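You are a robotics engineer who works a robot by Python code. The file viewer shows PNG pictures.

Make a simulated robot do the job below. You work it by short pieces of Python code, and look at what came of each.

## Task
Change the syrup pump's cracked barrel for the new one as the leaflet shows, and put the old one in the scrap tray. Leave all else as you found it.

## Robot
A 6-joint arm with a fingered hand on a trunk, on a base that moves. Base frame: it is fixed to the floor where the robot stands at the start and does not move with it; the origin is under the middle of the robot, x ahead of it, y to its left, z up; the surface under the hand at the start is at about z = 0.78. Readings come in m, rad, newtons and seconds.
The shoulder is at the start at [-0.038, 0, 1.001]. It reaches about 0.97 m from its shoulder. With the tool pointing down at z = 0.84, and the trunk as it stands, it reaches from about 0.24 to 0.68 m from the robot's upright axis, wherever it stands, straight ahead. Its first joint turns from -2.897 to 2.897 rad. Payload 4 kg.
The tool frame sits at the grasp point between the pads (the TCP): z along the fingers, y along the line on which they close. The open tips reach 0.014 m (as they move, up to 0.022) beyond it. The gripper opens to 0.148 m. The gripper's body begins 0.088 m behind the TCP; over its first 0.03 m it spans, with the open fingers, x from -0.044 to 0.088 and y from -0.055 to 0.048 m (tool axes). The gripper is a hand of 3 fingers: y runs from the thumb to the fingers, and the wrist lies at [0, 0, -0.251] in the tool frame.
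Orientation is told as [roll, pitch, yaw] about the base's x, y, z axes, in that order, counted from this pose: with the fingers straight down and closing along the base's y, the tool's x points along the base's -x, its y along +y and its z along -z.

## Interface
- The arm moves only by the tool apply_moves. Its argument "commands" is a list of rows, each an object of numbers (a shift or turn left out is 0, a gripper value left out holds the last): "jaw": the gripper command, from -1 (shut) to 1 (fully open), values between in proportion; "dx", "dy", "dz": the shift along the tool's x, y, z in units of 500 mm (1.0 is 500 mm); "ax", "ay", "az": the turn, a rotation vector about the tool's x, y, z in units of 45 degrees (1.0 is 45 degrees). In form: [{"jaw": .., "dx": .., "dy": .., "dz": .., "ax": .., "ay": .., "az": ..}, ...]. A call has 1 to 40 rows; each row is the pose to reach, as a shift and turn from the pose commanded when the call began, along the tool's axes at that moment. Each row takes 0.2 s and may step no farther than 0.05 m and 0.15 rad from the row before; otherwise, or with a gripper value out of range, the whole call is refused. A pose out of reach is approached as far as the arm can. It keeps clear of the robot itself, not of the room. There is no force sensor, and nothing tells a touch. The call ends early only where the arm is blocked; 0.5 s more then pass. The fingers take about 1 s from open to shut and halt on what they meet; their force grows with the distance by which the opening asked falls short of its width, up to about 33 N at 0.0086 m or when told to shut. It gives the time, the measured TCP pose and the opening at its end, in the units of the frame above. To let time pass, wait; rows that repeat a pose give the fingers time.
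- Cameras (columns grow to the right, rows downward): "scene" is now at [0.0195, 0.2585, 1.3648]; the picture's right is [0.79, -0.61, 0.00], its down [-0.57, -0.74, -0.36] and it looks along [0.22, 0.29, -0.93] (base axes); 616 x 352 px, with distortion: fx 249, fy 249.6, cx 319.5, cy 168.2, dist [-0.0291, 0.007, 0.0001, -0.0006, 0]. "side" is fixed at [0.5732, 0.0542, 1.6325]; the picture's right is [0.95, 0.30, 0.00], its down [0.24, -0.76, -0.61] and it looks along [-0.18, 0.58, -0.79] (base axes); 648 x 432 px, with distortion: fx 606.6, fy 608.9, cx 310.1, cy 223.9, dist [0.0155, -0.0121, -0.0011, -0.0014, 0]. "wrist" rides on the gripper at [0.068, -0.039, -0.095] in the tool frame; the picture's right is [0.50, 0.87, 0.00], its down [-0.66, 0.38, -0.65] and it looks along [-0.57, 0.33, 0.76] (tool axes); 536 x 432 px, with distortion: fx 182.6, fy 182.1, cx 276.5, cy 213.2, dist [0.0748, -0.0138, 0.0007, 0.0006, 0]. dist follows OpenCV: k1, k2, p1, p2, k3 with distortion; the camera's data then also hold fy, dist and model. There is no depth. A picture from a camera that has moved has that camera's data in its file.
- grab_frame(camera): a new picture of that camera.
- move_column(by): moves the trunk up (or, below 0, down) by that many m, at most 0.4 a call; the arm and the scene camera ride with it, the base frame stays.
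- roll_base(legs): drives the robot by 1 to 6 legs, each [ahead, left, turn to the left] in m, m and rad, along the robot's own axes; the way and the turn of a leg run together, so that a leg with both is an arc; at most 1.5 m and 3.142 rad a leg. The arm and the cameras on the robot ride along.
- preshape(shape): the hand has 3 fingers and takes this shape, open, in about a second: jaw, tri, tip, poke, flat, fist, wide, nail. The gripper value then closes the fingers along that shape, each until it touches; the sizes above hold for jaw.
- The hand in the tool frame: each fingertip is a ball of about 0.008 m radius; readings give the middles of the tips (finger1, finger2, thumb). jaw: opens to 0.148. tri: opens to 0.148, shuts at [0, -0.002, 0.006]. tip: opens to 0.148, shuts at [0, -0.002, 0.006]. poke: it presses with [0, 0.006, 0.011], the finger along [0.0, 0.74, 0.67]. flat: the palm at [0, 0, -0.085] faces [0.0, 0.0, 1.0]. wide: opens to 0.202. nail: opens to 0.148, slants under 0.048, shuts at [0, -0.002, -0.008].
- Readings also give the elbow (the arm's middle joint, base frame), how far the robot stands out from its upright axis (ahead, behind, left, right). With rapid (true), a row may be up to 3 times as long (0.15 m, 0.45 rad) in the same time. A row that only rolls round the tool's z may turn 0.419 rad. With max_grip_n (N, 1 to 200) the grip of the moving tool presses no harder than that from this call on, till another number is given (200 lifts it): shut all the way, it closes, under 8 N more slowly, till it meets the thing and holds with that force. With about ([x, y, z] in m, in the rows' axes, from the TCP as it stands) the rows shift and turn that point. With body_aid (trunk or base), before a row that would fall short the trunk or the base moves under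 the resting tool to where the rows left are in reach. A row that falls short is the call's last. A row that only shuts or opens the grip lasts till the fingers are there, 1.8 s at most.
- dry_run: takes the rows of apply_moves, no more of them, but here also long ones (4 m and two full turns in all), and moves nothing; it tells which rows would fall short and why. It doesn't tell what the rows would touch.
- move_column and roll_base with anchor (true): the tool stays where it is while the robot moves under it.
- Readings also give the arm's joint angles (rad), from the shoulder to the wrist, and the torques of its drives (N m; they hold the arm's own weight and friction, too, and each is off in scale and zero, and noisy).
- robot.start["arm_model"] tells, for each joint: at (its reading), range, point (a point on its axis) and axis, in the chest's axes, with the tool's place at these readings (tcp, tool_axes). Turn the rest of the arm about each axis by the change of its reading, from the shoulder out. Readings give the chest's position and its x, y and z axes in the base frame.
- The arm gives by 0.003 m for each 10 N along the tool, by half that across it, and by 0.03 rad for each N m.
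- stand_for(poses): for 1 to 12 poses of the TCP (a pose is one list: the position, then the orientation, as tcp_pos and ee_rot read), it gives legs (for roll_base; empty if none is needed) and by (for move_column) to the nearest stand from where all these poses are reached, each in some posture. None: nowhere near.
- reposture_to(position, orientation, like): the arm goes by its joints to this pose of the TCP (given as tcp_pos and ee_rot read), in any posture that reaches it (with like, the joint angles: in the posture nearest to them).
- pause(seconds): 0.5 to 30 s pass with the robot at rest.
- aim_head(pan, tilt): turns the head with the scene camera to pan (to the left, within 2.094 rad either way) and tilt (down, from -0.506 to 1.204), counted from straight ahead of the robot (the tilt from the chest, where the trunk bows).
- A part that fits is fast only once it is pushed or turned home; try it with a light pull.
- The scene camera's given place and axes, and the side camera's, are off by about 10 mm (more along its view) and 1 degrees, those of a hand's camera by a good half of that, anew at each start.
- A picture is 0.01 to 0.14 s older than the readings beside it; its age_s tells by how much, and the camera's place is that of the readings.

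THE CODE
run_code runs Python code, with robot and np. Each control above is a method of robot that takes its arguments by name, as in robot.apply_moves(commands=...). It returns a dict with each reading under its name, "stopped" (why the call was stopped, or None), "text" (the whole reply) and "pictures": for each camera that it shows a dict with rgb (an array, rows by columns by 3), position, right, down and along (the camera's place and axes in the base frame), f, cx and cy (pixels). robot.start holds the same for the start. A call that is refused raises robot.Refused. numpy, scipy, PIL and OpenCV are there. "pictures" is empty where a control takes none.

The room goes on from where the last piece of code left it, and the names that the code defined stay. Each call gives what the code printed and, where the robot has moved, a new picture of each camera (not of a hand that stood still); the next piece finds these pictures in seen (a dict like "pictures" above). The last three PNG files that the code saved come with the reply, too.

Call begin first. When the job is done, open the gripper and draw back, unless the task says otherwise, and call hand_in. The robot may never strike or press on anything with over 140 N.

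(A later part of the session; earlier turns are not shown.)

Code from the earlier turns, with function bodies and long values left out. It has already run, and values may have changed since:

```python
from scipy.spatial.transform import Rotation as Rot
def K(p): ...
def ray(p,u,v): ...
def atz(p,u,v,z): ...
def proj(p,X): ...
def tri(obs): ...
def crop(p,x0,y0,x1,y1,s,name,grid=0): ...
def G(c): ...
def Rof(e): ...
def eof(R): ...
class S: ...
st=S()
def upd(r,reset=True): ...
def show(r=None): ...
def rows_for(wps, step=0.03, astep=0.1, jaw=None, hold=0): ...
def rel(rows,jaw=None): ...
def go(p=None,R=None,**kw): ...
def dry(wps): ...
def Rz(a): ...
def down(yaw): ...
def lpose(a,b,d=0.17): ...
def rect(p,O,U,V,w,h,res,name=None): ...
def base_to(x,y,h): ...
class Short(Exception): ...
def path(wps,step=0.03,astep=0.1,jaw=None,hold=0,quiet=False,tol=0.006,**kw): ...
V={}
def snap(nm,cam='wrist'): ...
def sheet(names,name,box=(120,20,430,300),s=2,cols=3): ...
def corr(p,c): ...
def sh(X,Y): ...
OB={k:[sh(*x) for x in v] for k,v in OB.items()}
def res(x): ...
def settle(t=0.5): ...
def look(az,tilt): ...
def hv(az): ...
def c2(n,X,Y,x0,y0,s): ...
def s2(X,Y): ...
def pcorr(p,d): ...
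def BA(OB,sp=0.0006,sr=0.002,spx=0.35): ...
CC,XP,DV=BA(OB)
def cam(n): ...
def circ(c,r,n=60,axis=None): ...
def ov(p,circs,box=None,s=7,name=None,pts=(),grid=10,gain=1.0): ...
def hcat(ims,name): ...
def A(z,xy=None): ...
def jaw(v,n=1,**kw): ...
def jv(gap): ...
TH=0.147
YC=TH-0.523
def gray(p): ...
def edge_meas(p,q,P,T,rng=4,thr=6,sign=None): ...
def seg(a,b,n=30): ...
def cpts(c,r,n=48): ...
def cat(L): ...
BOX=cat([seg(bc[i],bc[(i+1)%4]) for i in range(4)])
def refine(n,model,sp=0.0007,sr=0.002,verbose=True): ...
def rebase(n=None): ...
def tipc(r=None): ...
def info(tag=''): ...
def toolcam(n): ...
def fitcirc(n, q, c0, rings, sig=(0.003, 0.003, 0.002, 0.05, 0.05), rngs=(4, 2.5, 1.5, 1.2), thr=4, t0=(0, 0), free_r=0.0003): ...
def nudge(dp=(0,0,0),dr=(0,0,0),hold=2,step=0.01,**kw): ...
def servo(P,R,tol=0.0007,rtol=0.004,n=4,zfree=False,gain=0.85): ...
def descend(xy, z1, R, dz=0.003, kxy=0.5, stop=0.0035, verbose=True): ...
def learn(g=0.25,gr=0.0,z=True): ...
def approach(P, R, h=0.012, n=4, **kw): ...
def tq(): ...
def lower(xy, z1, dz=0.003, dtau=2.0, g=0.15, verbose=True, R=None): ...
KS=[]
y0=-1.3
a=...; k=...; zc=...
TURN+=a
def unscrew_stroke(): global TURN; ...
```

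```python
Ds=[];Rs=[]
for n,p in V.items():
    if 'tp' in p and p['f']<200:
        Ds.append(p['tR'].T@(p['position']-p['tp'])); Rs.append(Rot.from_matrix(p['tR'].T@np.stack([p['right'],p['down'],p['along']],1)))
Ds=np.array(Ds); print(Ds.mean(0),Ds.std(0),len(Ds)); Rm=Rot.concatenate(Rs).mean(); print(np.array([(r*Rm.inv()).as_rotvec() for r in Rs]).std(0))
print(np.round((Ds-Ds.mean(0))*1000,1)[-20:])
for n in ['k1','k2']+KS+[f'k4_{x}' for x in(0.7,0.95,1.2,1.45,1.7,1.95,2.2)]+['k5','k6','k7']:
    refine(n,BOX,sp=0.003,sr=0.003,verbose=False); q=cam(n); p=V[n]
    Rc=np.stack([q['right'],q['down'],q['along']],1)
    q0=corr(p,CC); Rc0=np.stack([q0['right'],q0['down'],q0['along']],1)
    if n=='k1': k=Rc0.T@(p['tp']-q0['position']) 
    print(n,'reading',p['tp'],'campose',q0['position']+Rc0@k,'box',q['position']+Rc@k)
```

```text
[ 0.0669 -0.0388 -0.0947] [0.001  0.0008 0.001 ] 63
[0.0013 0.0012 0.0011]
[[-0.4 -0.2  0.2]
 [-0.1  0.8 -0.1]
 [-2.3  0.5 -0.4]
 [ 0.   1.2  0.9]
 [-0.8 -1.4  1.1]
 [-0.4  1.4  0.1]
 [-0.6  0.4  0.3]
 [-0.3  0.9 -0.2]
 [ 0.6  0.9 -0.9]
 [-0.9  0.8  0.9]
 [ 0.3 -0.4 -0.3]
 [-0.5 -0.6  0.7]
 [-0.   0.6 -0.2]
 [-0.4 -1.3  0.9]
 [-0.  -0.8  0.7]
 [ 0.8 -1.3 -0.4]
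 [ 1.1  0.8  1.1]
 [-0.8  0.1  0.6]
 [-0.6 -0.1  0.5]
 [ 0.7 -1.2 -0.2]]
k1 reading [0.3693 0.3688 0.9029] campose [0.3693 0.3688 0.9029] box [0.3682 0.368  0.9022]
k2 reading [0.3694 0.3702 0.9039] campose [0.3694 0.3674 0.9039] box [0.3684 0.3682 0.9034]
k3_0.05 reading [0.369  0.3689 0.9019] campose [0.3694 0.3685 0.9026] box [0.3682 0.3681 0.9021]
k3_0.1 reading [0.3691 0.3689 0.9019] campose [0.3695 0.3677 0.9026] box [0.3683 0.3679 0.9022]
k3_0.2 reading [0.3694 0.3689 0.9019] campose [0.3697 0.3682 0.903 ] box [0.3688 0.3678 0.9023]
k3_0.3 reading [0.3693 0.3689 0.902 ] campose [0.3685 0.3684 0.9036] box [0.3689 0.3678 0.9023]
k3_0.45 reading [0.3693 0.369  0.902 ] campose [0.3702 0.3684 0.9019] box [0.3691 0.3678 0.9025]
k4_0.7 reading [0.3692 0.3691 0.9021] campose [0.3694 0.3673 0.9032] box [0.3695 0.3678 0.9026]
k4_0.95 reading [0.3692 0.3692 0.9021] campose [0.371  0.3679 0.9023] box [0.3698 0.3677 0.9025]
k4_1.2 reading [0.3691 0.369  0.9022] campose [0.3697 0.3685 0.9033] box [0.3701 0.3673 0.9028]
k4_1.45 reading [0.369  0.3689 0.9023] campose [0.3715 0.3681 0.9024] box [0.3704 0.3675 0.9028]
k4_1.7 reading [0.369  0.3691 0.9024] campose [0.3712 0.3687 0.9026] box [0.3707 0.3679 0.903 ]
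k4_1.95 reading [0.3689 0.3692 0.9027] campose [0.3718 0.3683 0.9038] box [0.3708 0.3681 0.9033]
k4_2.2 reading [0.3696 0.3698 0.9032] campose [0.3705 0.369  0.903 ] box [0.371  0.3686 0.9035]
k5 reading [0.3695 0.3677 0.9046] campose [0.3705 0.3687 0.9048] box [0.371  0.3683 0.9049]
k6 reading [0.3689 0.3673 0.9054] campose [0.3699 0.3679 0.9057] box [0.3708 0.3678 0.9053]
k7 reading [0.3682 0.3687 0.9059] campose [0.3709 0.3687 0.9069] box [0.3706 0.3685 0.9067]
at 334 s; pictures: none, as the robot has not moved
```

```python
CAMm=Ds.mean(0); RCm=Rm.as_matrix()
def fuse(p):
    if p['f']>200 or p.get('fused'): return p
    Rc=np.stack([p['right'],p['down'],p['along']],1).astype(float); U,_,Vt=np.linalg.svd(Rc); R2=(U@Vt)@RCm.T
    R=Rot.concatenate([Rot.from_matrix(R2),Rot.from_matrix(p['tR'])]).mean().as_matrix()
    t=0.5*(p['tp']+np.array(p['position'])-R@CAMm)
    p['tp'],p['tR']=t,R; p['position']=t+R@CAMm; M=R@RCm; p['right'],p['down'],p['along']=M[:,0],M[:,1],M[:,2]; p['fused']=True
    return p
def snap(nm,cam='wrist'):
    r=robot.grab_frame(camera=cam); p=dict(r['pictures'][cam])
    p['tp']=st.p.copy(); p['tR']=st.R.copy(); V[nm]=fuse(p); DV.pop(nm,None); return p
for n in list(V):
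    if 'tp' in V[n]: fuse(V[n])
DV.clear()
CC,XP,DV=BA(OB,sp=0.0005,sr=0.001)
print(np.mean([XP[k] for k in('FR','FL','BR','BL')],0))
COL=[(0.029,0.0268,-150,150)]
for n in('k1','k3_0.45','k4_1.2','k4_2.2'):
    refine(n,BOX,sp=0.001,sr=0.001); fitcirc(n,cam(n),A(0.880),COL,sig=(0.003,0.003,0.001,0.001,0.001))
```

```text
px rms 0.4879939392163221 c [ 0.0012  0.0037  0.0073  0.0045 -0.0009  0.0035] sd [0.0004 0.0009 0.0009 0.0015 0.0017 0.0015]
B [0.5903 0.1688 0.8955] [0.0002 0.0002 0.0013]
p1 [0.6012 0.1002 0.8945] [0.0003 0.0003 0.0013]
p2 [0.6109 0.0355 0.8941] [0.0004 0.0005 0.0013]
fl [0.5523 0.2128 0.8873] [0.0003 0.0003 0.0013]
bl [0.6146 0.2221 0.8862] [0.0003 0.0003 0.0013]
sc [0.5816 0.2305 0.7805] [0.0004 0.0003 0.0016]
H [ 0.62   -0.0289  0.8857] [0.0006 0.0007 0.0014]
FR [0.3189 0.3014 0.8783] [0.0003 0.0004 0.0011]
FL [0.3012 0.4192 0.8785] [0.0004 0.0005 0.0011]
BR [0.437  0.3186 0.8786] [0.0003 0.0003 0.001 ]
BL [0.4195 0.4369 0.8785] [0.0004 0.0005 0.0011]
HT [0.3687 0.3687 0.9792] [0.0003 0.0004 0.0011]
[0.3692 0.369  0.8785]
k1 used 95 of 120 med px 0.10083405084871805 corr mm/mrad [-0.4962 -0.1968 -0.9342  0.0519 -0.5692 -1.017 ] -> tcp [0.369  0.3692 0.9015] tilt [-0.0013 -0.0027 -0.3794]
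k1 c [0.3699 0.3689 0.8804] axis [ 0. -0.  1.] r [0.0269] used 41 42 med 0.1
k3_0.45 used 94 of 120 med px 0.11025315022973953 corr mm/mrad [-0.4385 -0.2629  0.2715 -0.0849  0.198  -4.7116] -> tcp [0.3692 0.3691 0.9018] tilt [-0.0023 -0.0002  0.0749]
k3_0.45 c [0.3699 0.3692 0.8806] axis [ 0. -0.  1.] r [0.027] used 41 42 med 0.09
k4_1.2 used 89 of 120 med px 0.18915986602452325 corr mm/mrad [ 0.3205 -0.7194 -0.1752  0.3307  0.2303  0.8108] -> tcp [0.3692 0.3685 0.9021] tilt [-0.0016  0.0002  0.8256]
k4_1.2 c [0.3697 0.3694 0.881 ] axis [-0.      0.0001  1.    ] r [0.027] used 41 42 med 0.09
k4_2.2 used 90 of 120 med px 0.2599423430164415 corr mm/mrad [ 0.2206 -0.5914  0.179   0.128  -0.0075  0.3962] -> tcp [0.3696 0.3686 0.9028] tilt [0.0004 0.0015 1.8273]
k4_2.2 c [0.3689 0.3694 0.8813] axis [-0.0001  0.      1.    ] r [0.027] used 40 42 med 0.11
at 334 s; pictures: none, as the robot has not moved
```

```python
fr=unscrew_stroke()
nudge([0,0,0.002],hold=1); info('pull')
```

```text
back tcp [0.3686 0.3693 0.9074] err mm [-0.7  0.2 -0.4] rerr [-2.  0.  1.] gap 0.0695 tipc [0.2 0.3] 34.9 [6.2 6.1 5.6] tau [-1.0, -26.51, -4.6, -0.01, -0.05, -0.01]
grip tcp [0.3688 0.3689 0.9058] err mm [-0.5 -0.2 -2. ] rerr [-3. -0.  1.] gap 0.0501 tipc [-0.4  0.3] 23.7 [4.9 5.2 4.3] tau [-1.07, -28.11, -4.73, -0.12, -0.02, 0.01]
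11.81 [0.3688 0.369  0.906 ] -2.0 [-28.26  -5.5   -0.06]
12.12 [0.3687 0.3689 0.9062] -1.9 [-29.04  -5.55  -0.04]
12.43 [0.3688 0.3688 0.9063] -2.0 [-29.35  -5.53  -0.07]
12.74 [0.3696 0.3697 0.907 ] -1.4 [-29.19  -6.67  -0.05]
13.05 [0.3694 0.3697 0.9072] -1.3 [-29.45  -5.51  -0.03]
13.36 [0.3697 0.3694 0.9074] -1.3 [-29.01  -6.5   -0.03]
13.67 [0.3695 0.3696 0.9075] -1.3 [-29.09  -6.57  -0.08]
13.98 [0.3697 0.3697 0.9075] -1.5 [-27.36  -5.98  -0.05]
14.29 [0.3689 0.3695 0.9074] -1.7 [-29.    -6.59  -0.08]
14.60 [0.3689 0.3696 0.9076] -1.7 [-28.9   -5.82  -0.07]
pull tcp [0.369  0.3694 0.9078] err mm [-0.6  0.4 -3.5] rerr [ 1.  2. -3.] gap 0.05 tipc [-0.6 -0.5] 23.9 [6.  4.8 4.6] tau [-1.58, -30.59, -6.29, 0.16, -0.27, 0.02]
at 354 s; pictures: scene, wrist, side
```

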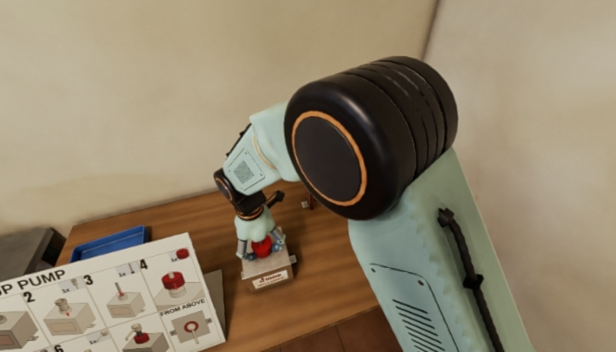

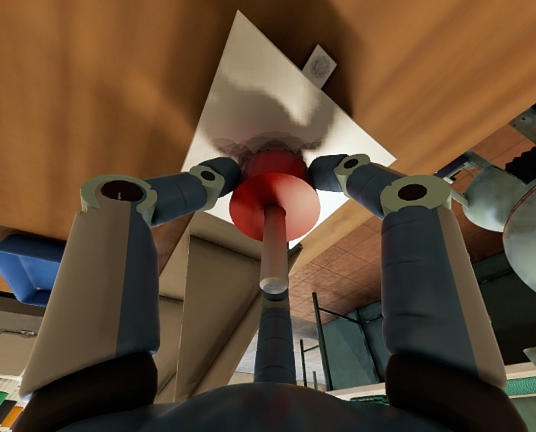

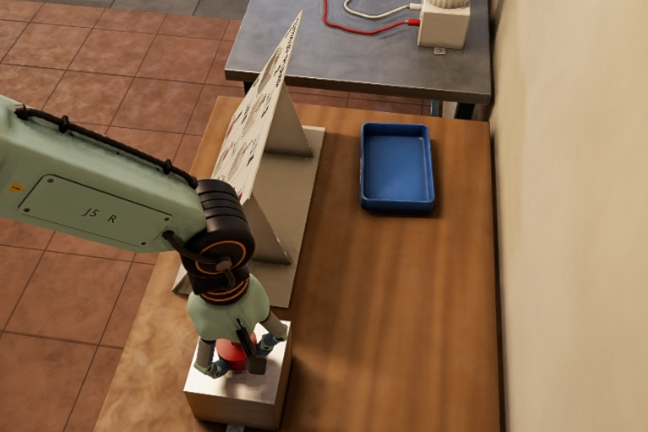

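```python
def colh(n):
    snap(n); refine(n,BOX,sp=0.001,sr=0.001,verbose=False)
    c,_,_=fitcirc(n,cam(n),A(0.880+TURN*0.003/6.283),[(0.029,0.027,-150,150)],sig=(0.0003,0.0003,0.005,0.001,0.001),free_r=0.0001); return c
for n in('k4_2.2','k5','k6','k7'):
    refine(n,BOX,sp=0.001,sr=0.001,verbose=False); fitcirc(n,cam(n),A(0.883),[(0.029,0.027,-150,150)],sig=(0.0003,0.0003,0.005,0.001,0.001),free_r=0.0001)
colh('k8')
fr=unscrew_stroke()
nudge([0,0,0.002],hold=1); info('pull'); colh('k9')
```

```text
k4_2.2 c [0.3692 0.3691 0.8818] axis [-0.0001  0.0001  1.    ] r [0.0269] used 40 42 med 0.09
k5 c [0.3693 0.3691 0.8832] axis [-0.0001  0.0001  1.    ] r [0.0269] used 41 42 med 0.1
k6 c [0.3692 0.3691 0.8847] axis [-0.0001  0.      1.    ] r [0.0269] used 40 42 med 0.1
k7 c [0.3693 0.3692 0.8861] axis [-0.0001  0.      1.    ] r [0.0269] used 41 42 med 0.09
k8 c [0.3693 0.3692 0.8877] axis [-0.0001  0.0001  1.    ] r [0.0269] used 41 42 med 0.09
back tcp [0.3685 0.3688 0.9081] err mm [-0.8 -0.1 -1. ] rerr [ 0. -3. -4.] gap 0.0706 tipc [-0.4  0.2] 34.5 [6.4 5.6 5.1] tau [-0.83, -27.03, -4.45, -0.04, -0.03, 0.0]
grip tcp [0.3687 0.3687 0.9077] err mm [-0.6 -0.2 -1.4] rerr [-2. -1. -2.] gap 0.05 tipc [-0.4  0.9] 23.5 [6.7 4.4 4.6] tau [-1.2, -30.85, -5.71, -0.04, 0.06, -0.05]
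14.91 [0.3692 0.3693 0.9079] -1.9 [-30.89  -7.19  -0.05]
15.22 [0.3692 0.3693 0.9081] -1.9 [-31.74  -6.91  -0.08]
15.53 [0.3691 0.3692 0.9083] -1.8 [-31.76  -6.95  -0.07]
15.84 [0.3692 0.3692 0.9084] -1.9 [-32.51  -8.16  -0.03]
16.15 [0.3687 0.369  0.9077] -2.7 [-31.92  -8.23  -0.04]
16.46 [0.3689 0.3688 0.9079] -2.7 [-31.59  -8.2   -0.03]
16.77 [0.369  0.3686 0.9082] -2.5 [-31.69  -7.17  -0.05]
17.08 [0.3698 0.3702 0.9095] -1.4 [-31.13  -7.58  -0.03]
17.39 [0.3699 0.37   0.9098] -1.2 [-31.11  -5.56  -0.07]
17.70 [0.3699 0.3703 0.9099] -1.3 [-30.3   -5.46  -0.04]
pull tcp [0.3695 0.3688 0.9101] err mm [-0.1 -0.2 -3.1] rerr [1. 2. 5.] gap 0.0486 tipc [-0.9  0.4] 23.9 [6.3 5.6 5. ] tau [-3.19, -32.13, -6.27, 0.59, -0.15, -0.02]
k9 c [0.3693 0.3691 0.889 ] axis [-0.0001  0.      1.    ] r [0.0269] used 40 42 med 0.14
at 375 s; pictures: scene, wrist, side
```

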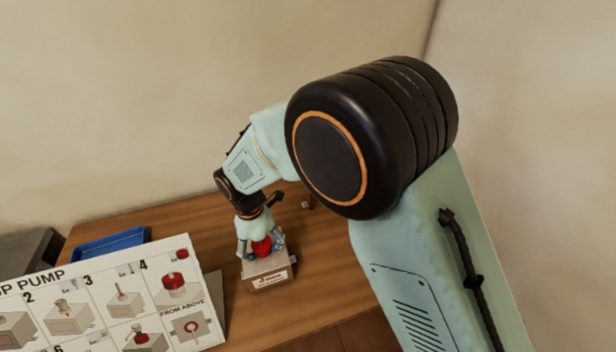

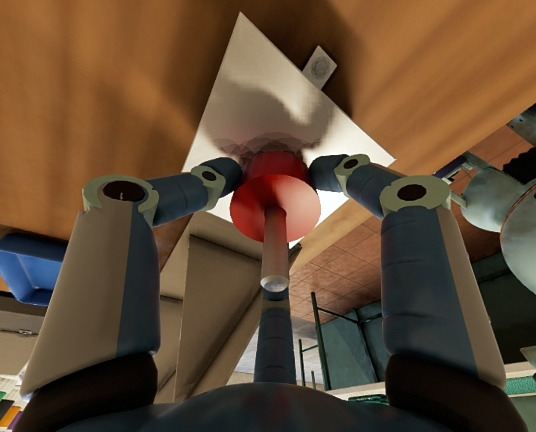

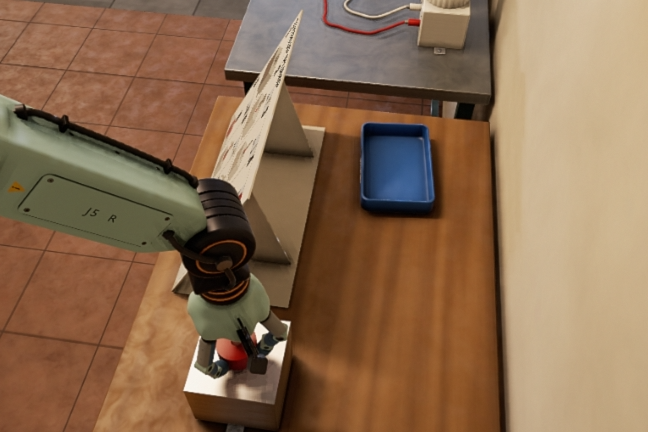

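```python
fr=unscrew_stroke()
nudge([0,0,0.002],hold=1); info('pull'); colh('k10')
```

```text
back tcp [0.3692 0.3703 0.9102] err mm [-0.3  0.9 -0.5] rerr [-1.  2. -1.] gap 0.0701 tipc [0.  0.5] 34.2 [5.8 5.7 5.6] tau [-0.99, -26.49, -4.57, -0.02, -0.04, -0.01]
grip tcp [0.3701 0.3701 0.9102] err mm [ 0.6  0.7 -0.5] rerr [-2.  1.  2.] gap 0.0505 tipc [-0.4 -0.6] 23.7 [4.8 5.8 5.8] tau [-1.0, -29.24, -5.67, -0.11, -0.26, -0.04]
18.01 [0.3698 0.3701 0.9105] -1.9 [-30.46  -6.34  -0.04]
18.32 [0.3697 0.3701 0.9107] -1.8 [-30.56  -6.41  -0.07]
18.63 [0.3682 0.3685 0.9097] -3.0 [-31.26  -6.56  -0.07]
18.94 [0.3691 0.3673 0.9114] -1.4 [-26.71  -4.78   0.04]
19.25 [0.3695 0.3676 0.911 ] -1.9 [-27.22  -4.41   0.  ]
19.56 [0.3695 0.3702 0.9126] -0.5 [-27.19  -4.57   0.02]
free?
pull tcp [0.3704 0.37   0.9148] err mm [ 0.8  1.  -0.3] rerr [ 2.  1. -2.] gap 0.0504 tipc [-0.4 -0.6] 23.7 [4.8 5.8 5.8] tau [-1.0, -26.14, -4.77, -0.04, 0.02, 0.0]
k10 c [0.3704 0.3692 0.8953] axis [0.0003 0.     1.    ] r [0.0269] used 39 42 med 0.13
at 392 s; pictures: scene, wrist, side
```

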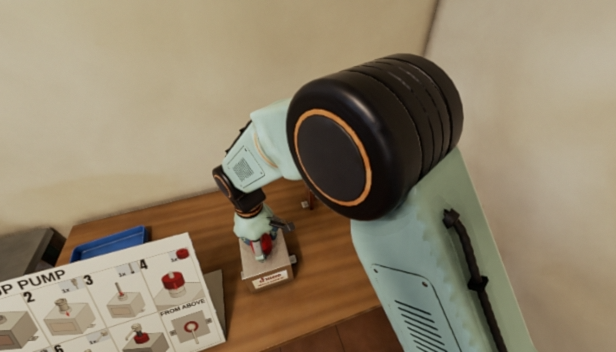

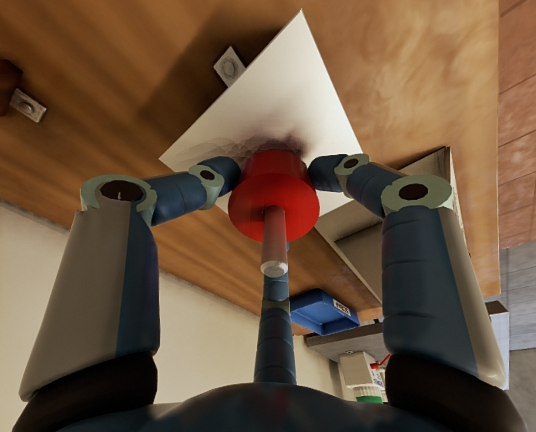

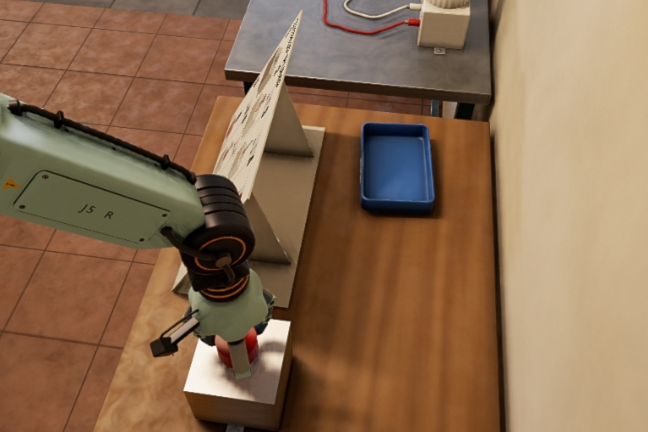

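```python
AX=np.array([0.3694,0.3691])
q=toolcam('k10'); cK,aK,cs=fitcirc('k10',q,[0,0,-0.020],[(0.029,0.027,-150,150)],sig=(0.002,0.002,0.003,0.02,0.02),free_r=0.0001)
YK=y0+1.86
for z in(0.925,0.94,0.96):
    go(A(z)-Rz(YK)@np.r_[cK[:2],0],step=0.005,hold=1,quiet=True); info(z)
snap('k11')
go(A(1.01)-Rz(YK)@np.r_[cK[:2],0],step=0.008,hold=1,quiet=True); info(); snap('k12')
hcat([ov(cam(n),[],box=(205,100,345,260),s=6) for n in('k11','k12')],'a.png')
```

```text
k10 c [ 0.0013 -0.     -0.0199] axis [ 0.0027 -0.0053  1.    ] r [0.027] used 39 42 med 0.1
0.925 tcp [0.367  0.3691 0.9246] err mm [-1.3  0.7 -0.4] rerr [ 1.  2. -1.] gap 0.0504 tipc [-0.4 -0.6] 23.7 [4.8 5.8 5.8] tau [-1.34, -27.04, -4.94, 0.0, 0.05, 0.02]
0.94 tcp [0.3677 0.3694 0.9392] err mm [-0.6  1.  -0.8] rerr [ 1.  2. -1.] gap 0.0504 tipc [-0.4 -0.6] 23.7 [4.8 5.8 5.8] tau [-1.23, -26.27, -5.13, -0.06, 0.03, 0.01]
0.96 tcp [0.3674 0.3689 0.9579] err mm [-0.9  0.5 -2.1] rerr [ 1.  2. -1.] gap 0.0504 tipc [-0.4 -0.6] 23.7 [4.8 5.8 5.8] tau [-1.1, -24.74, -5.21, -0.07, -0.02, -0.01]
 tcp [0.3687 0.3684 1.0086] err mm [ 0.4 -0.  -1.4] rerr [ 0.  1. -3.] gap 0.0504 tipc [-0.4 -0.6] 23.7 [4.8 5.8 5.8] tau [-0.62, -23.62, -5.65, -0.01, 0.02, -0.03]
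at 397 s; pictures: scene, wrist, side, a.png
```

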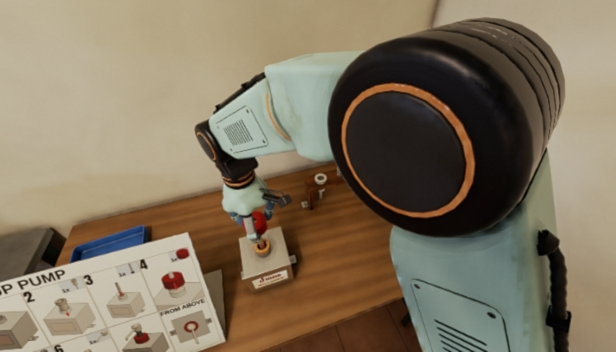

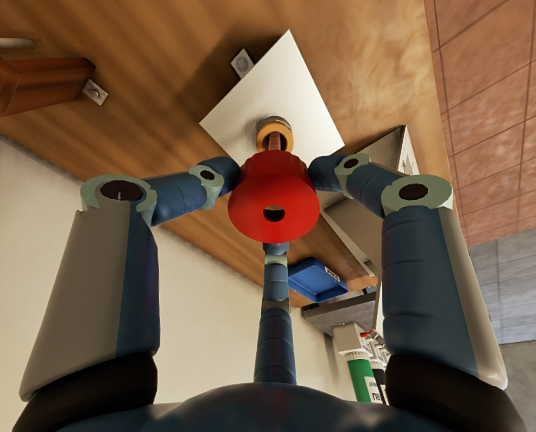

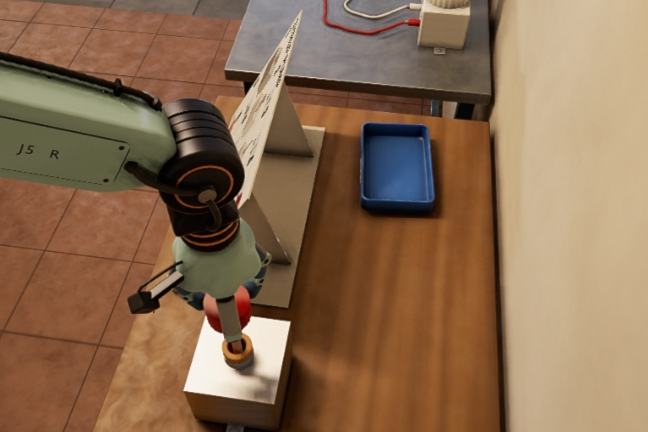

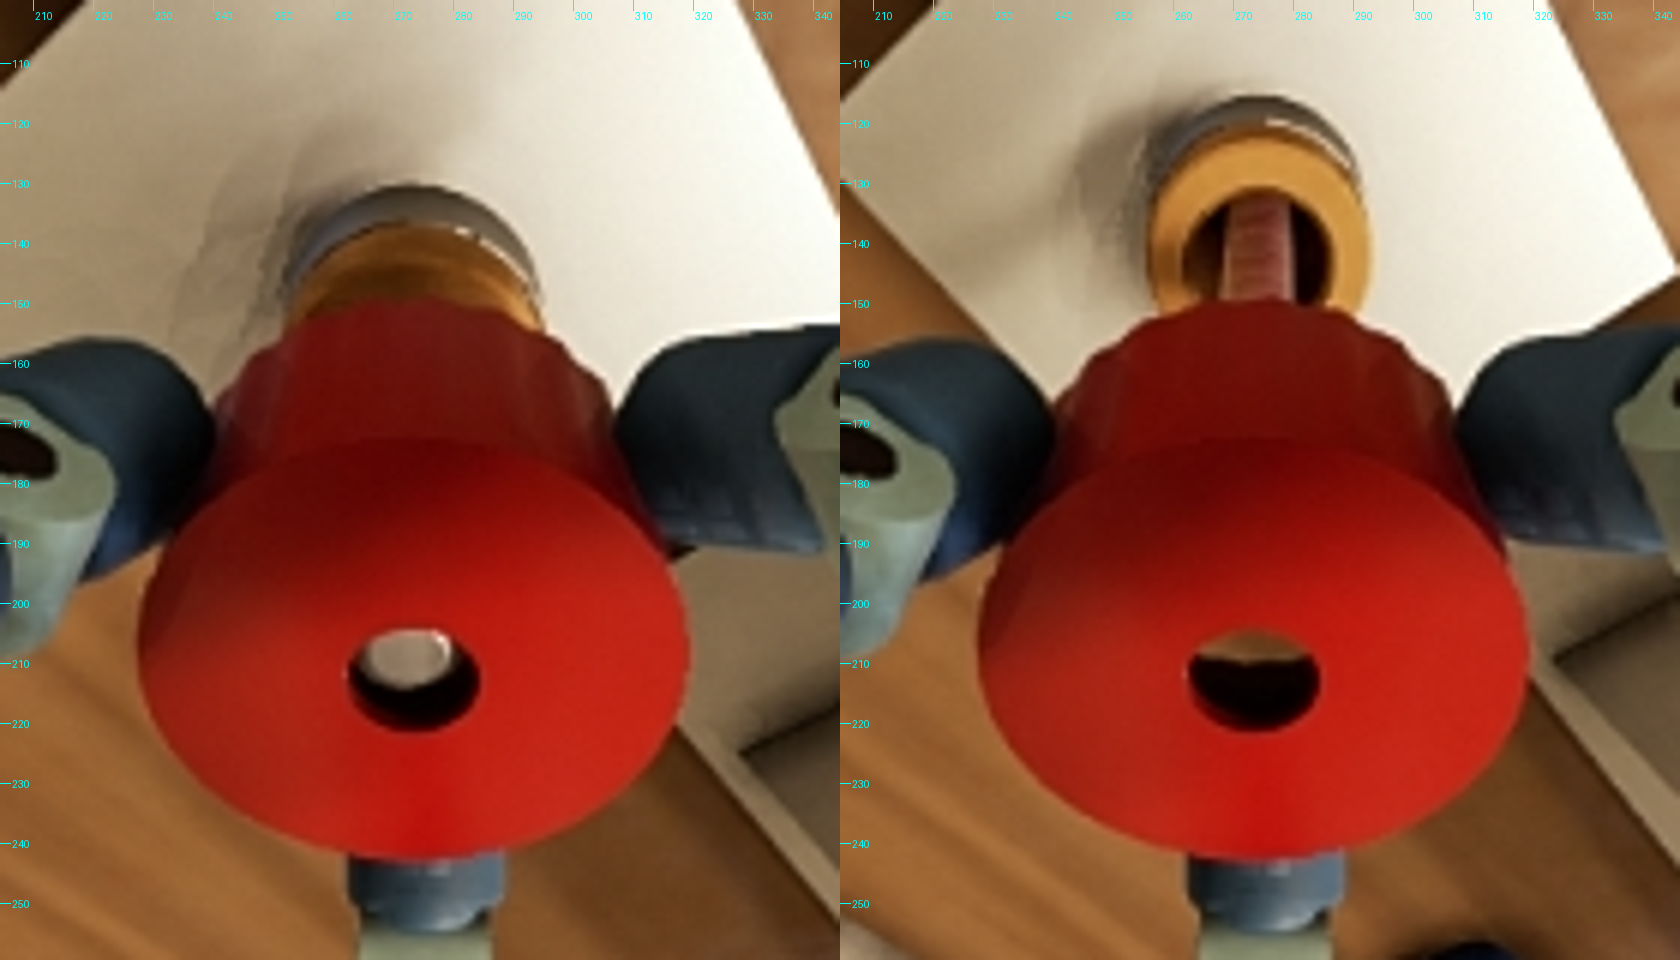

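```python
KP=np.array([0.43,0.12])
go(A(1.01,KP),down(YC),quiet=True); learn(0.3,0.3)
go(A(0.83,KP),quiet=True,hold=1); learn(0.3)
go(A(0.815,KP),quiet=True,hold=1); learn(0.3)
lower(KP,0.795,dz=0.002)
snap('k13'); crop(V['k13'],190,110,370,270,5,'a.png')
```

```text
z 0.8121 off [ 1.  -1.4 -0.6] tipz [4.8 5.8 5.8] tau [  0.02 -28.24  -3.54  -0.01  -0.07]
  z 0.8119 off [ 1.2 -0.6  1.2] tipz [4.8 5.8 5.8] tau [  0.09 -28.23  -3.47  -0.01  -0.1 ]
  z 0.808 off [-1.  -0.9 -0.7] tipz [4.8 5.8 5.8] tau [ -0.11 -28.25  -3.2   -0.05  -0.09]
  z 0.8061 off [-1.2  0.  -0.6] tipz [4.8 5.8 5.8] tau [  0.16 -28.19  -3.45  -0.02  -0.09]
  z 0.8034 off [-1.1  1.2 -1.3] tipz [4.8 5.8 5.8] tau [  0.01 -28.17  -3.32  -0.03  -0.07]
  z 0.8019 off [-0.2 -0.2 -0.8] tipz [4.8 5.8 5.8] tau [  0.21 -28.04  -3.07  -0.02  -0.05]
  z 0.8002 off [-0.6 -1.3 -0.5] tipz [4.8 5.8 5.8] tau [  0.16 -28.48  -3.22  -0.07  -0.07]
  z 0.799 off [-1.5  0.1  0.3] tipz [4.8 5.8 5.8] tau [  0.04 -28.31  -3.4   -0.05  -0.08]
  z 0.7984 off [ 0.9 -0.3  1.7] tipz [4.8 5.8 5.8] tau [  0.23 -26.18  -3.11  -0.19  -0.15]
  z 0.7981 off [ 0.9 -0.3  3.1] tipz [4.8 5.8 5.8] tau [  0.26 -23.88  -2.3   -0.14  -0.22]
  contact
at 407 s; pictures: scene, wrist, side, a.png
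```

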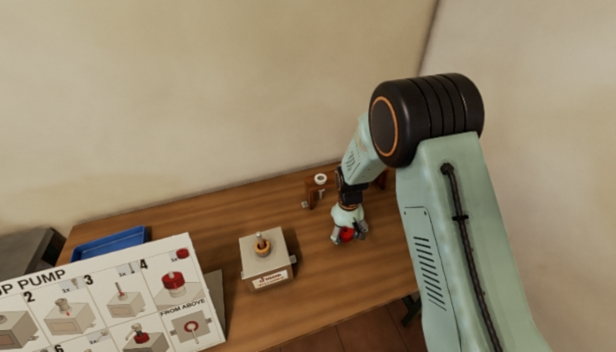

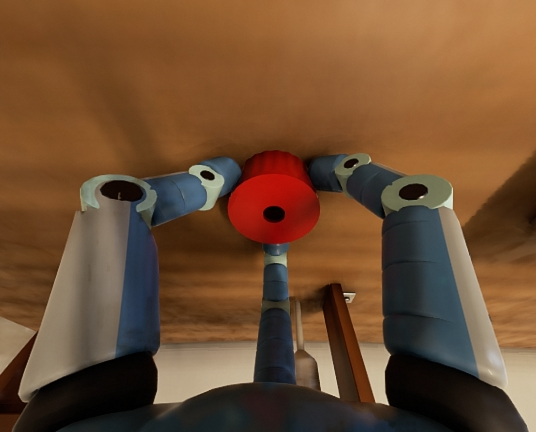

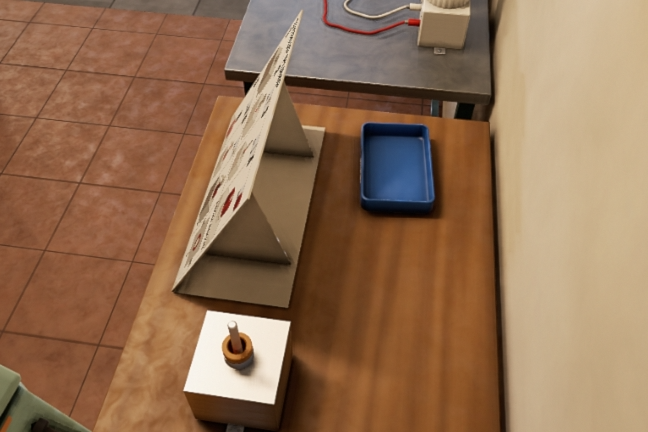

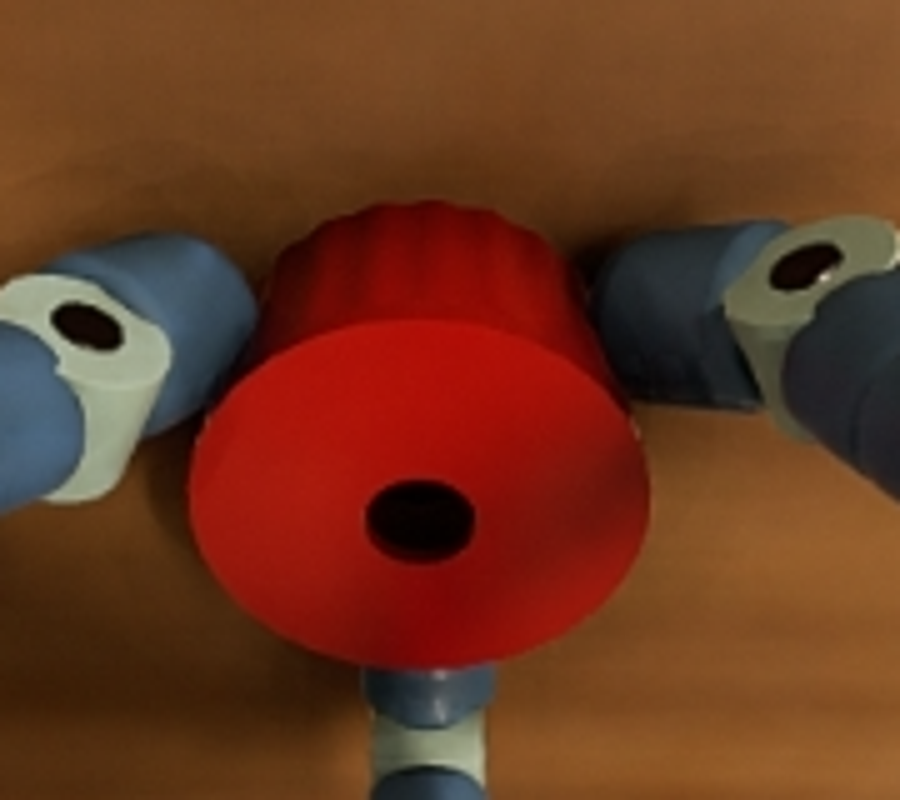

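```python
nudge([0,0,0.002]); jaw(jv(0.06),2); jaw(jv(0.075),2)
nudge([0,0,0.055],step=0.015); snap('k14')
cKt,_,cs=fitcirc('k14',cam('k14'),A(0.7785,KP),[(0.029,0.027,-180,180)],sig=(0.003,0.003,0.0005,0.001,0.001))
jaw(0.6,2)
Rt=look(0.3,np.radians(18))
go([0.445,0.135,0.86],Rt,hold=1,quiet=True); snap('b0')
BN=XP['B'][:2].copy()
bar=[(A(0.897,BN),0.02),(A(0.887,BN),0.02),(A(0.84,BN),0.014),(A(0.79,BN),0.004)]
ov(cam('b0'),bar,box=(170,110,330,310),s=7,name='a.png',gain=1.3);
```

```text
k14 c [0.4316 0.1196 0.7786] axis [ 0. -0.  1.] r [0.0272] used 49 51 med 0.09
at 418 s; pictures: scene, wrist, side, a.png
```

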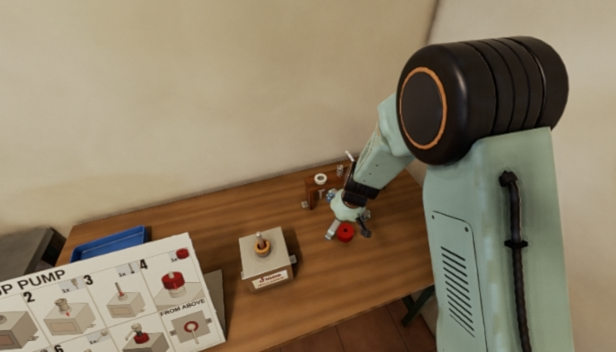

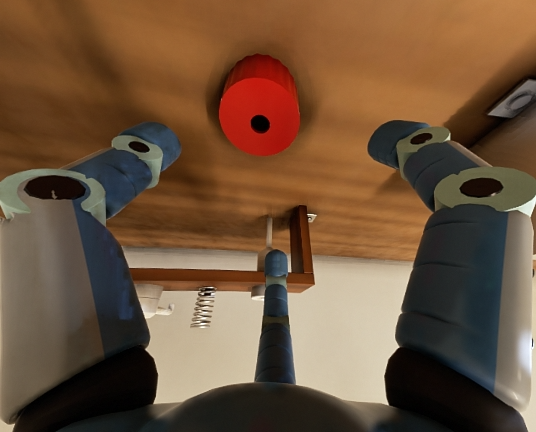

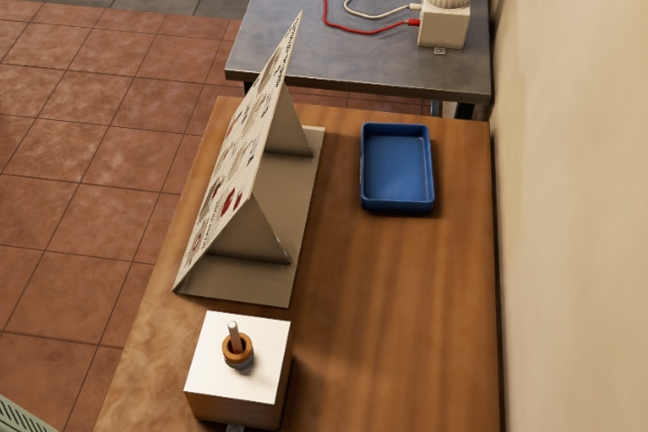

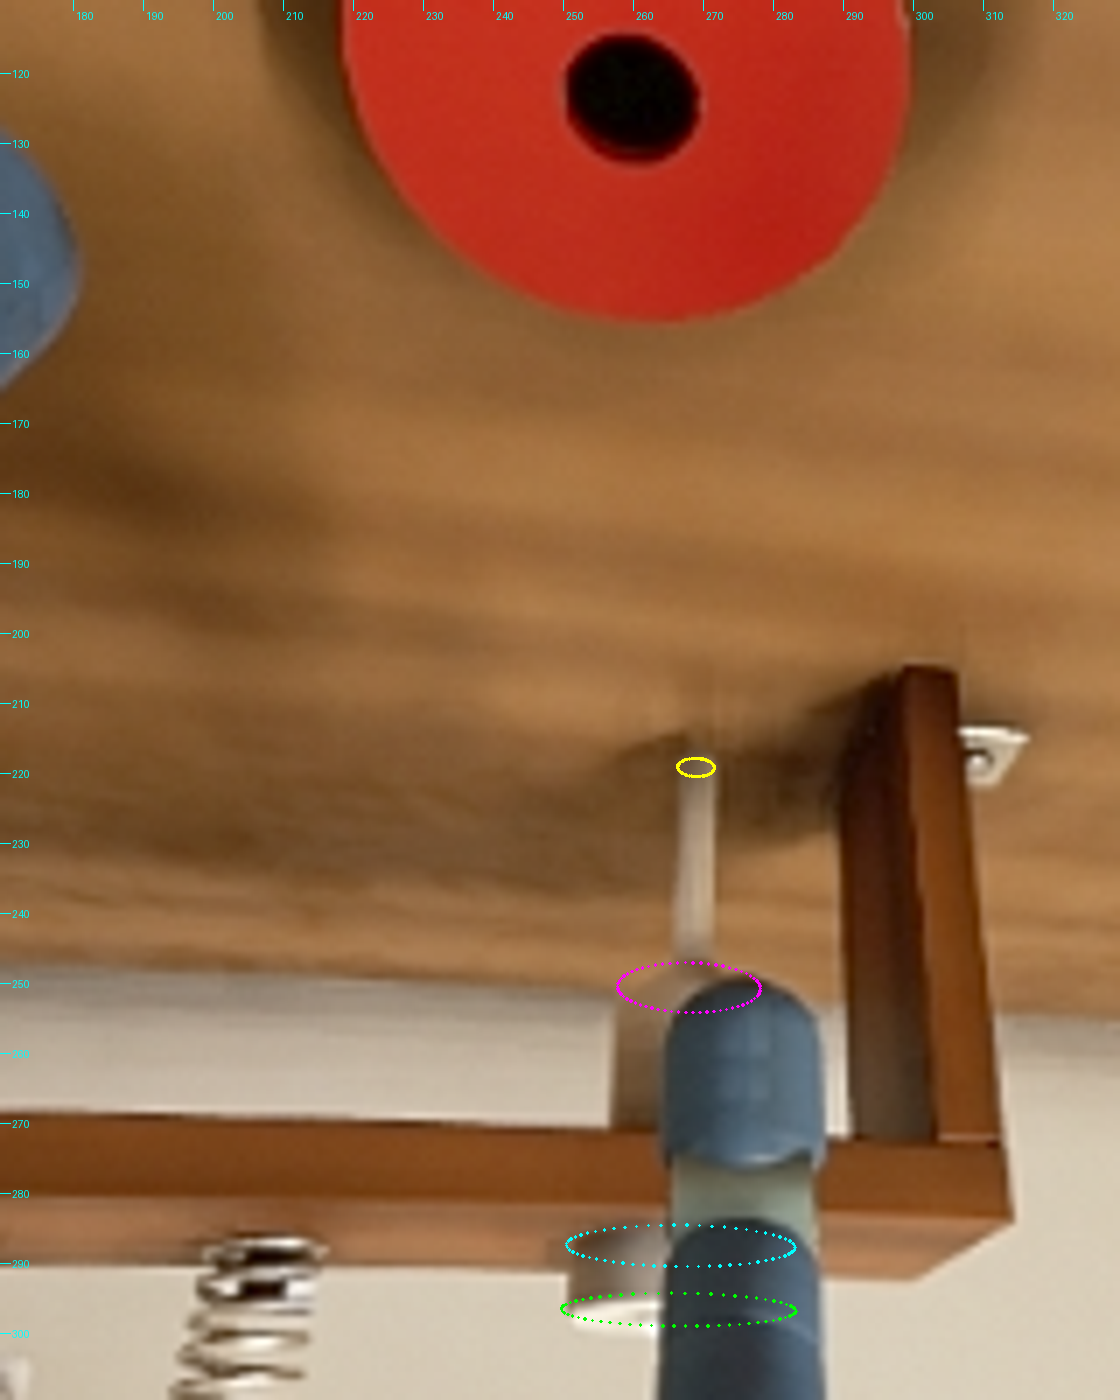

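```python
go([0.44,0.14,1.0],down(YC),quiet=True); jaw(jv(0.07))
go(A(1.0),down(YC),quiet=True); learn(0.3,0.3)
go([0.385,0.315,0.99],look(1.55,np.radians(18)),quiet=True,hold=1); snap('o0'); refine('o0',BOX)
go(A(1.0),down(YC),quiet=True); learn(0.3,0.3)
go(A(0.945),quiet=True,hold=1); learn(0.3); snap('o1'); refine('o1',BOX)
ob=[(A(0.8782),0.02),(A(0.893),0.02),(A(0.904),0.02),(A(0.904),0.012),(A(0.961),0.006)]
hcat([ov(cam(n),ob,s=10) for n in('o0','o1')],'a.png')
```

```text
o0 used 102 of 120 med px 0.09390469043485425 corr mm/mrad [ 0.0461 -1.1247 -0.4332  0.6409  0.1686 -0.1098] -> tcp [0.3854 0.3151 0.9893] tilt [ 0.1617 -0.268   1.0047]
o1 used 97 of 120 med px 0.09477683495698906 corr mm/mrad [-0.3057 -0.5085  0.161  -0.3918 -0.097  -0.756 ] -> tcp [0.3692 0.3705 0.9445] tilt [ 0.0015  0.0017 -0.3793]
at 430 s; pictures: scene, wrist, side, a.png
```

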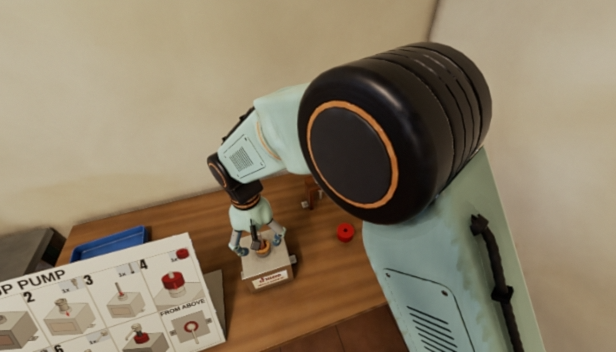

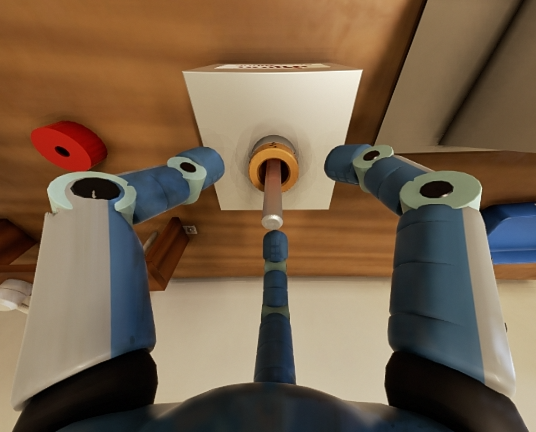

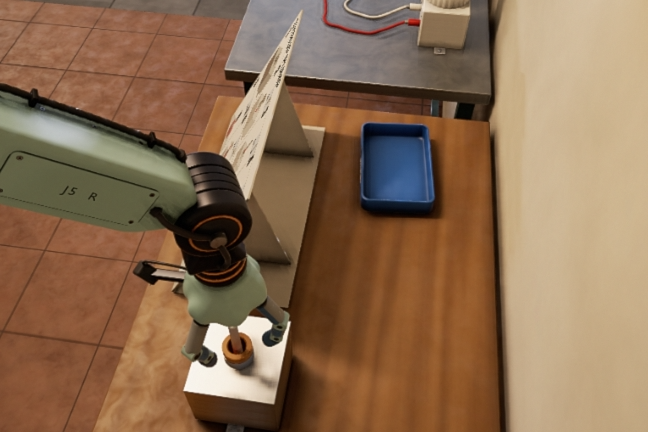

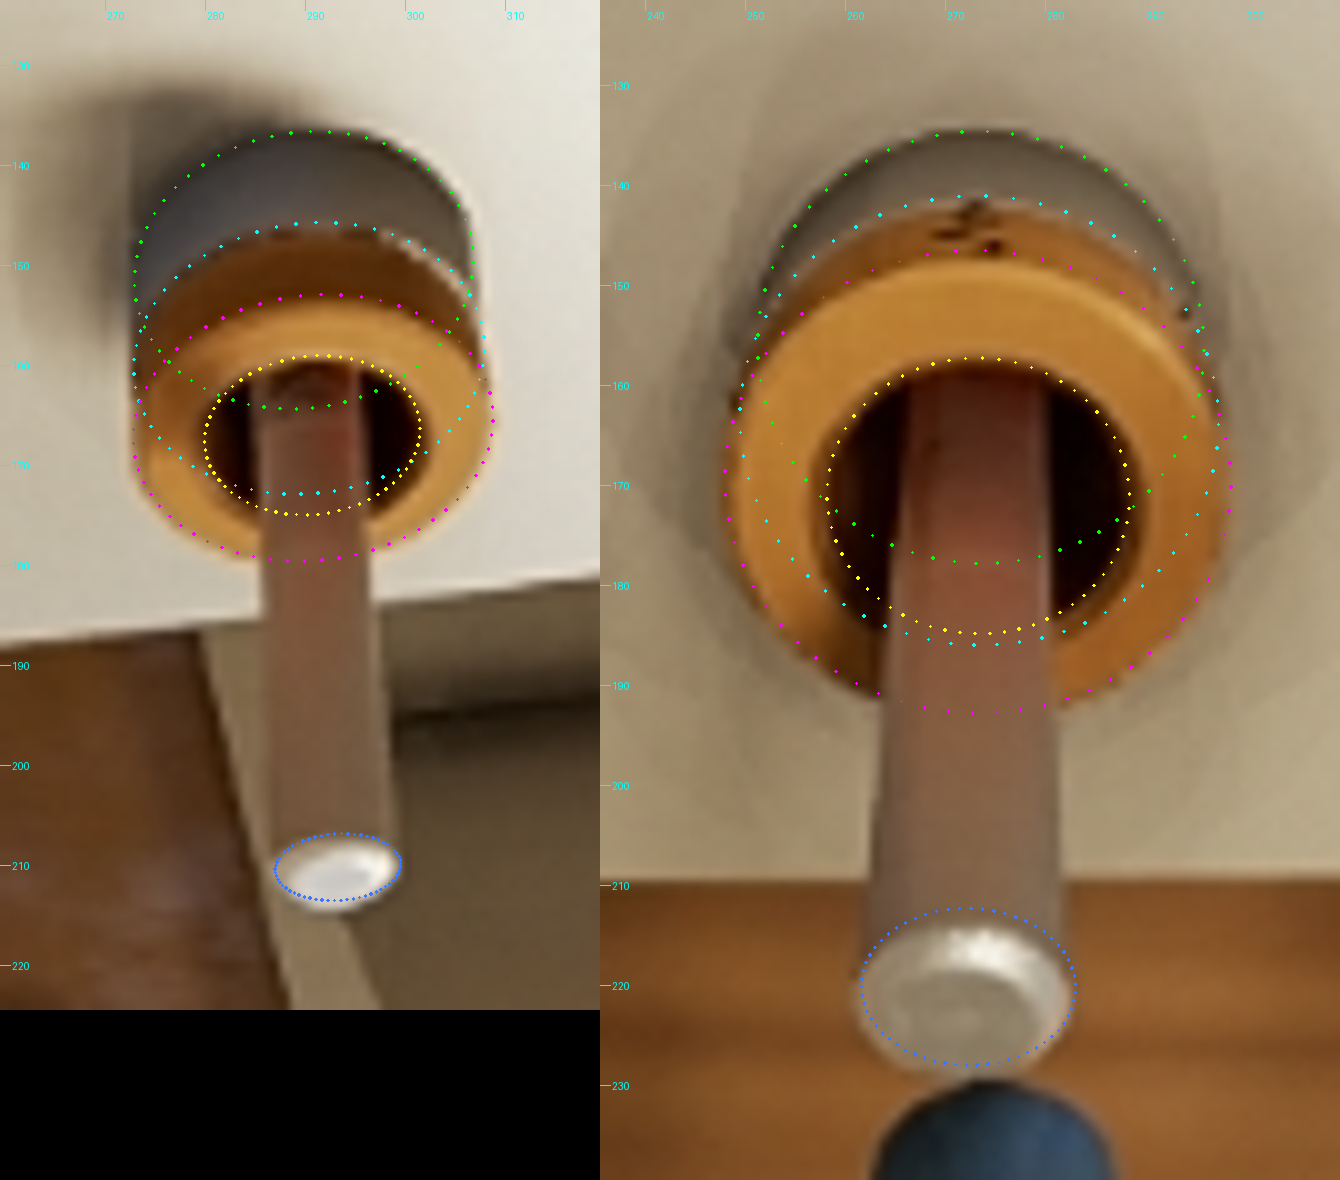

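```python
HO=XP['H'][:2].copy(); YB=TH
dry([(A(1.03),down(YB)),(A(1.03,HO),down(YB)),(A(0.90,HO),down(YB))])
jaw(jv(0.058),2)
PB=A(0.907)
approach(PB,down(YB),h=0.024,step=0.015)
snap('o2'); x=refine('o2',BOX)
e=PB-x; print('corr',e*1000)
if abs(e[2])>0.001: nudge([0,0,e[2]*0.8]); snap('o2'); x=refine('o2',BOX)
jaw(jv(0.048),2); jaw(-1,3,max_grip_n=16); info('grip'); snap('o3'); refine('o3',BOX)
P=st.cp.copy()
for dz in(0.003,0.006,0.012):
    go(P+[0,0,dz],step=0.004,hold=1,quiet=True,tol=0.02); info(dz)
    if tq()[1]<-33: break
snap('o4'); refine('o4',BOX)
hcat([ov(cam(n),ob[:4],box=(215,130,335,300),s=6) for n in('o3','o4')],'a.png')
```

```text
every row is in reach
fingertips at the last pose, as now bent (base frame): [[0.58, -0.014, 0.894], [0.653, -0.003, 0.894], [0.626, -0.072, 0.893]]
 at off mm [-0.4 -0.2  0.3] mrad [ 1. -2.  1.]
o2 used 89 of 120 med px 0.08632636602694006 corr mm/mrad [-0.5133  0.1299 -0.2298 -0.4573 -0.1127 -4.0649] -> tcp [0.3692 0.3685 0.9067] tilt [ 0.0003 -0.0018  0.144 ]
corr [0.2071 0.5558 0.3065]
grip tcp [0.3689 0.3689 0.9071] err mm [-0.4 -0.2  0. ] rerr [ 1. -3.  1.] gap 0.037 tipc [ 1.  -0.2] 17.4 [5.  5.3 4.3] tau [-0.96, -27.18, -4.66, -0.06, -0.01, 0.01]
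o3 used 89 of 120 med px 0.09792309134484768 corr mm/mrad [-0.5007  0.155  -0.2872 -0.226  -0.1107 -3.9024] -> tcp [0.3691 0.3686 0.9064] tilt [ 0.0006 -0.0025  0.1443]
0.003 tcp [0.3694 0.3685 0.911 ] err mm [ 0.1 -0.6  1. ] rerr [ 1. -3.  1.] gap 0.037 tipc [ 1.  -0.2] 17.4 [5.  5.3 4.3] tau [-1.2, -26.76, -4.85, -0.1, -0.03, 0.02]
0.006 tcp [0.369  0.3693 0.9134] err mm [-0.3  0.2  0.3] rerr [ 1. -3.  1.] gap 0.037 tipc [ 1.  -0.2] 17.4 [5.  5.3 4.3] tau [-1.2, -27.53, -4.91, 0.01, 0.01, -0.02]
0.012 tcp [0.3679 0.3702 0.9201] err mm [-1.4  1.1  1. ] rerr [ 1. -3.  1.] gap 0.037 tipc [ 1.  -0.2] 17.4 [5.  5.3 4.3] tau [-1.26, -26.16, -4.94, 0.0, 0.09, 0.02]
o4 used 88 of 120 med px 0.10847915354149912 corr mm/mrad [ 0.4122 -0.5573 -1.1398 -0.1988 -0.2918 -2.0209] -> tcp [0.3683 0.369  0.9186] tilt [ 0.0012 -0.0032  0.146 ]
at 440 s; pictures: scene, wrist, side, a.png
```

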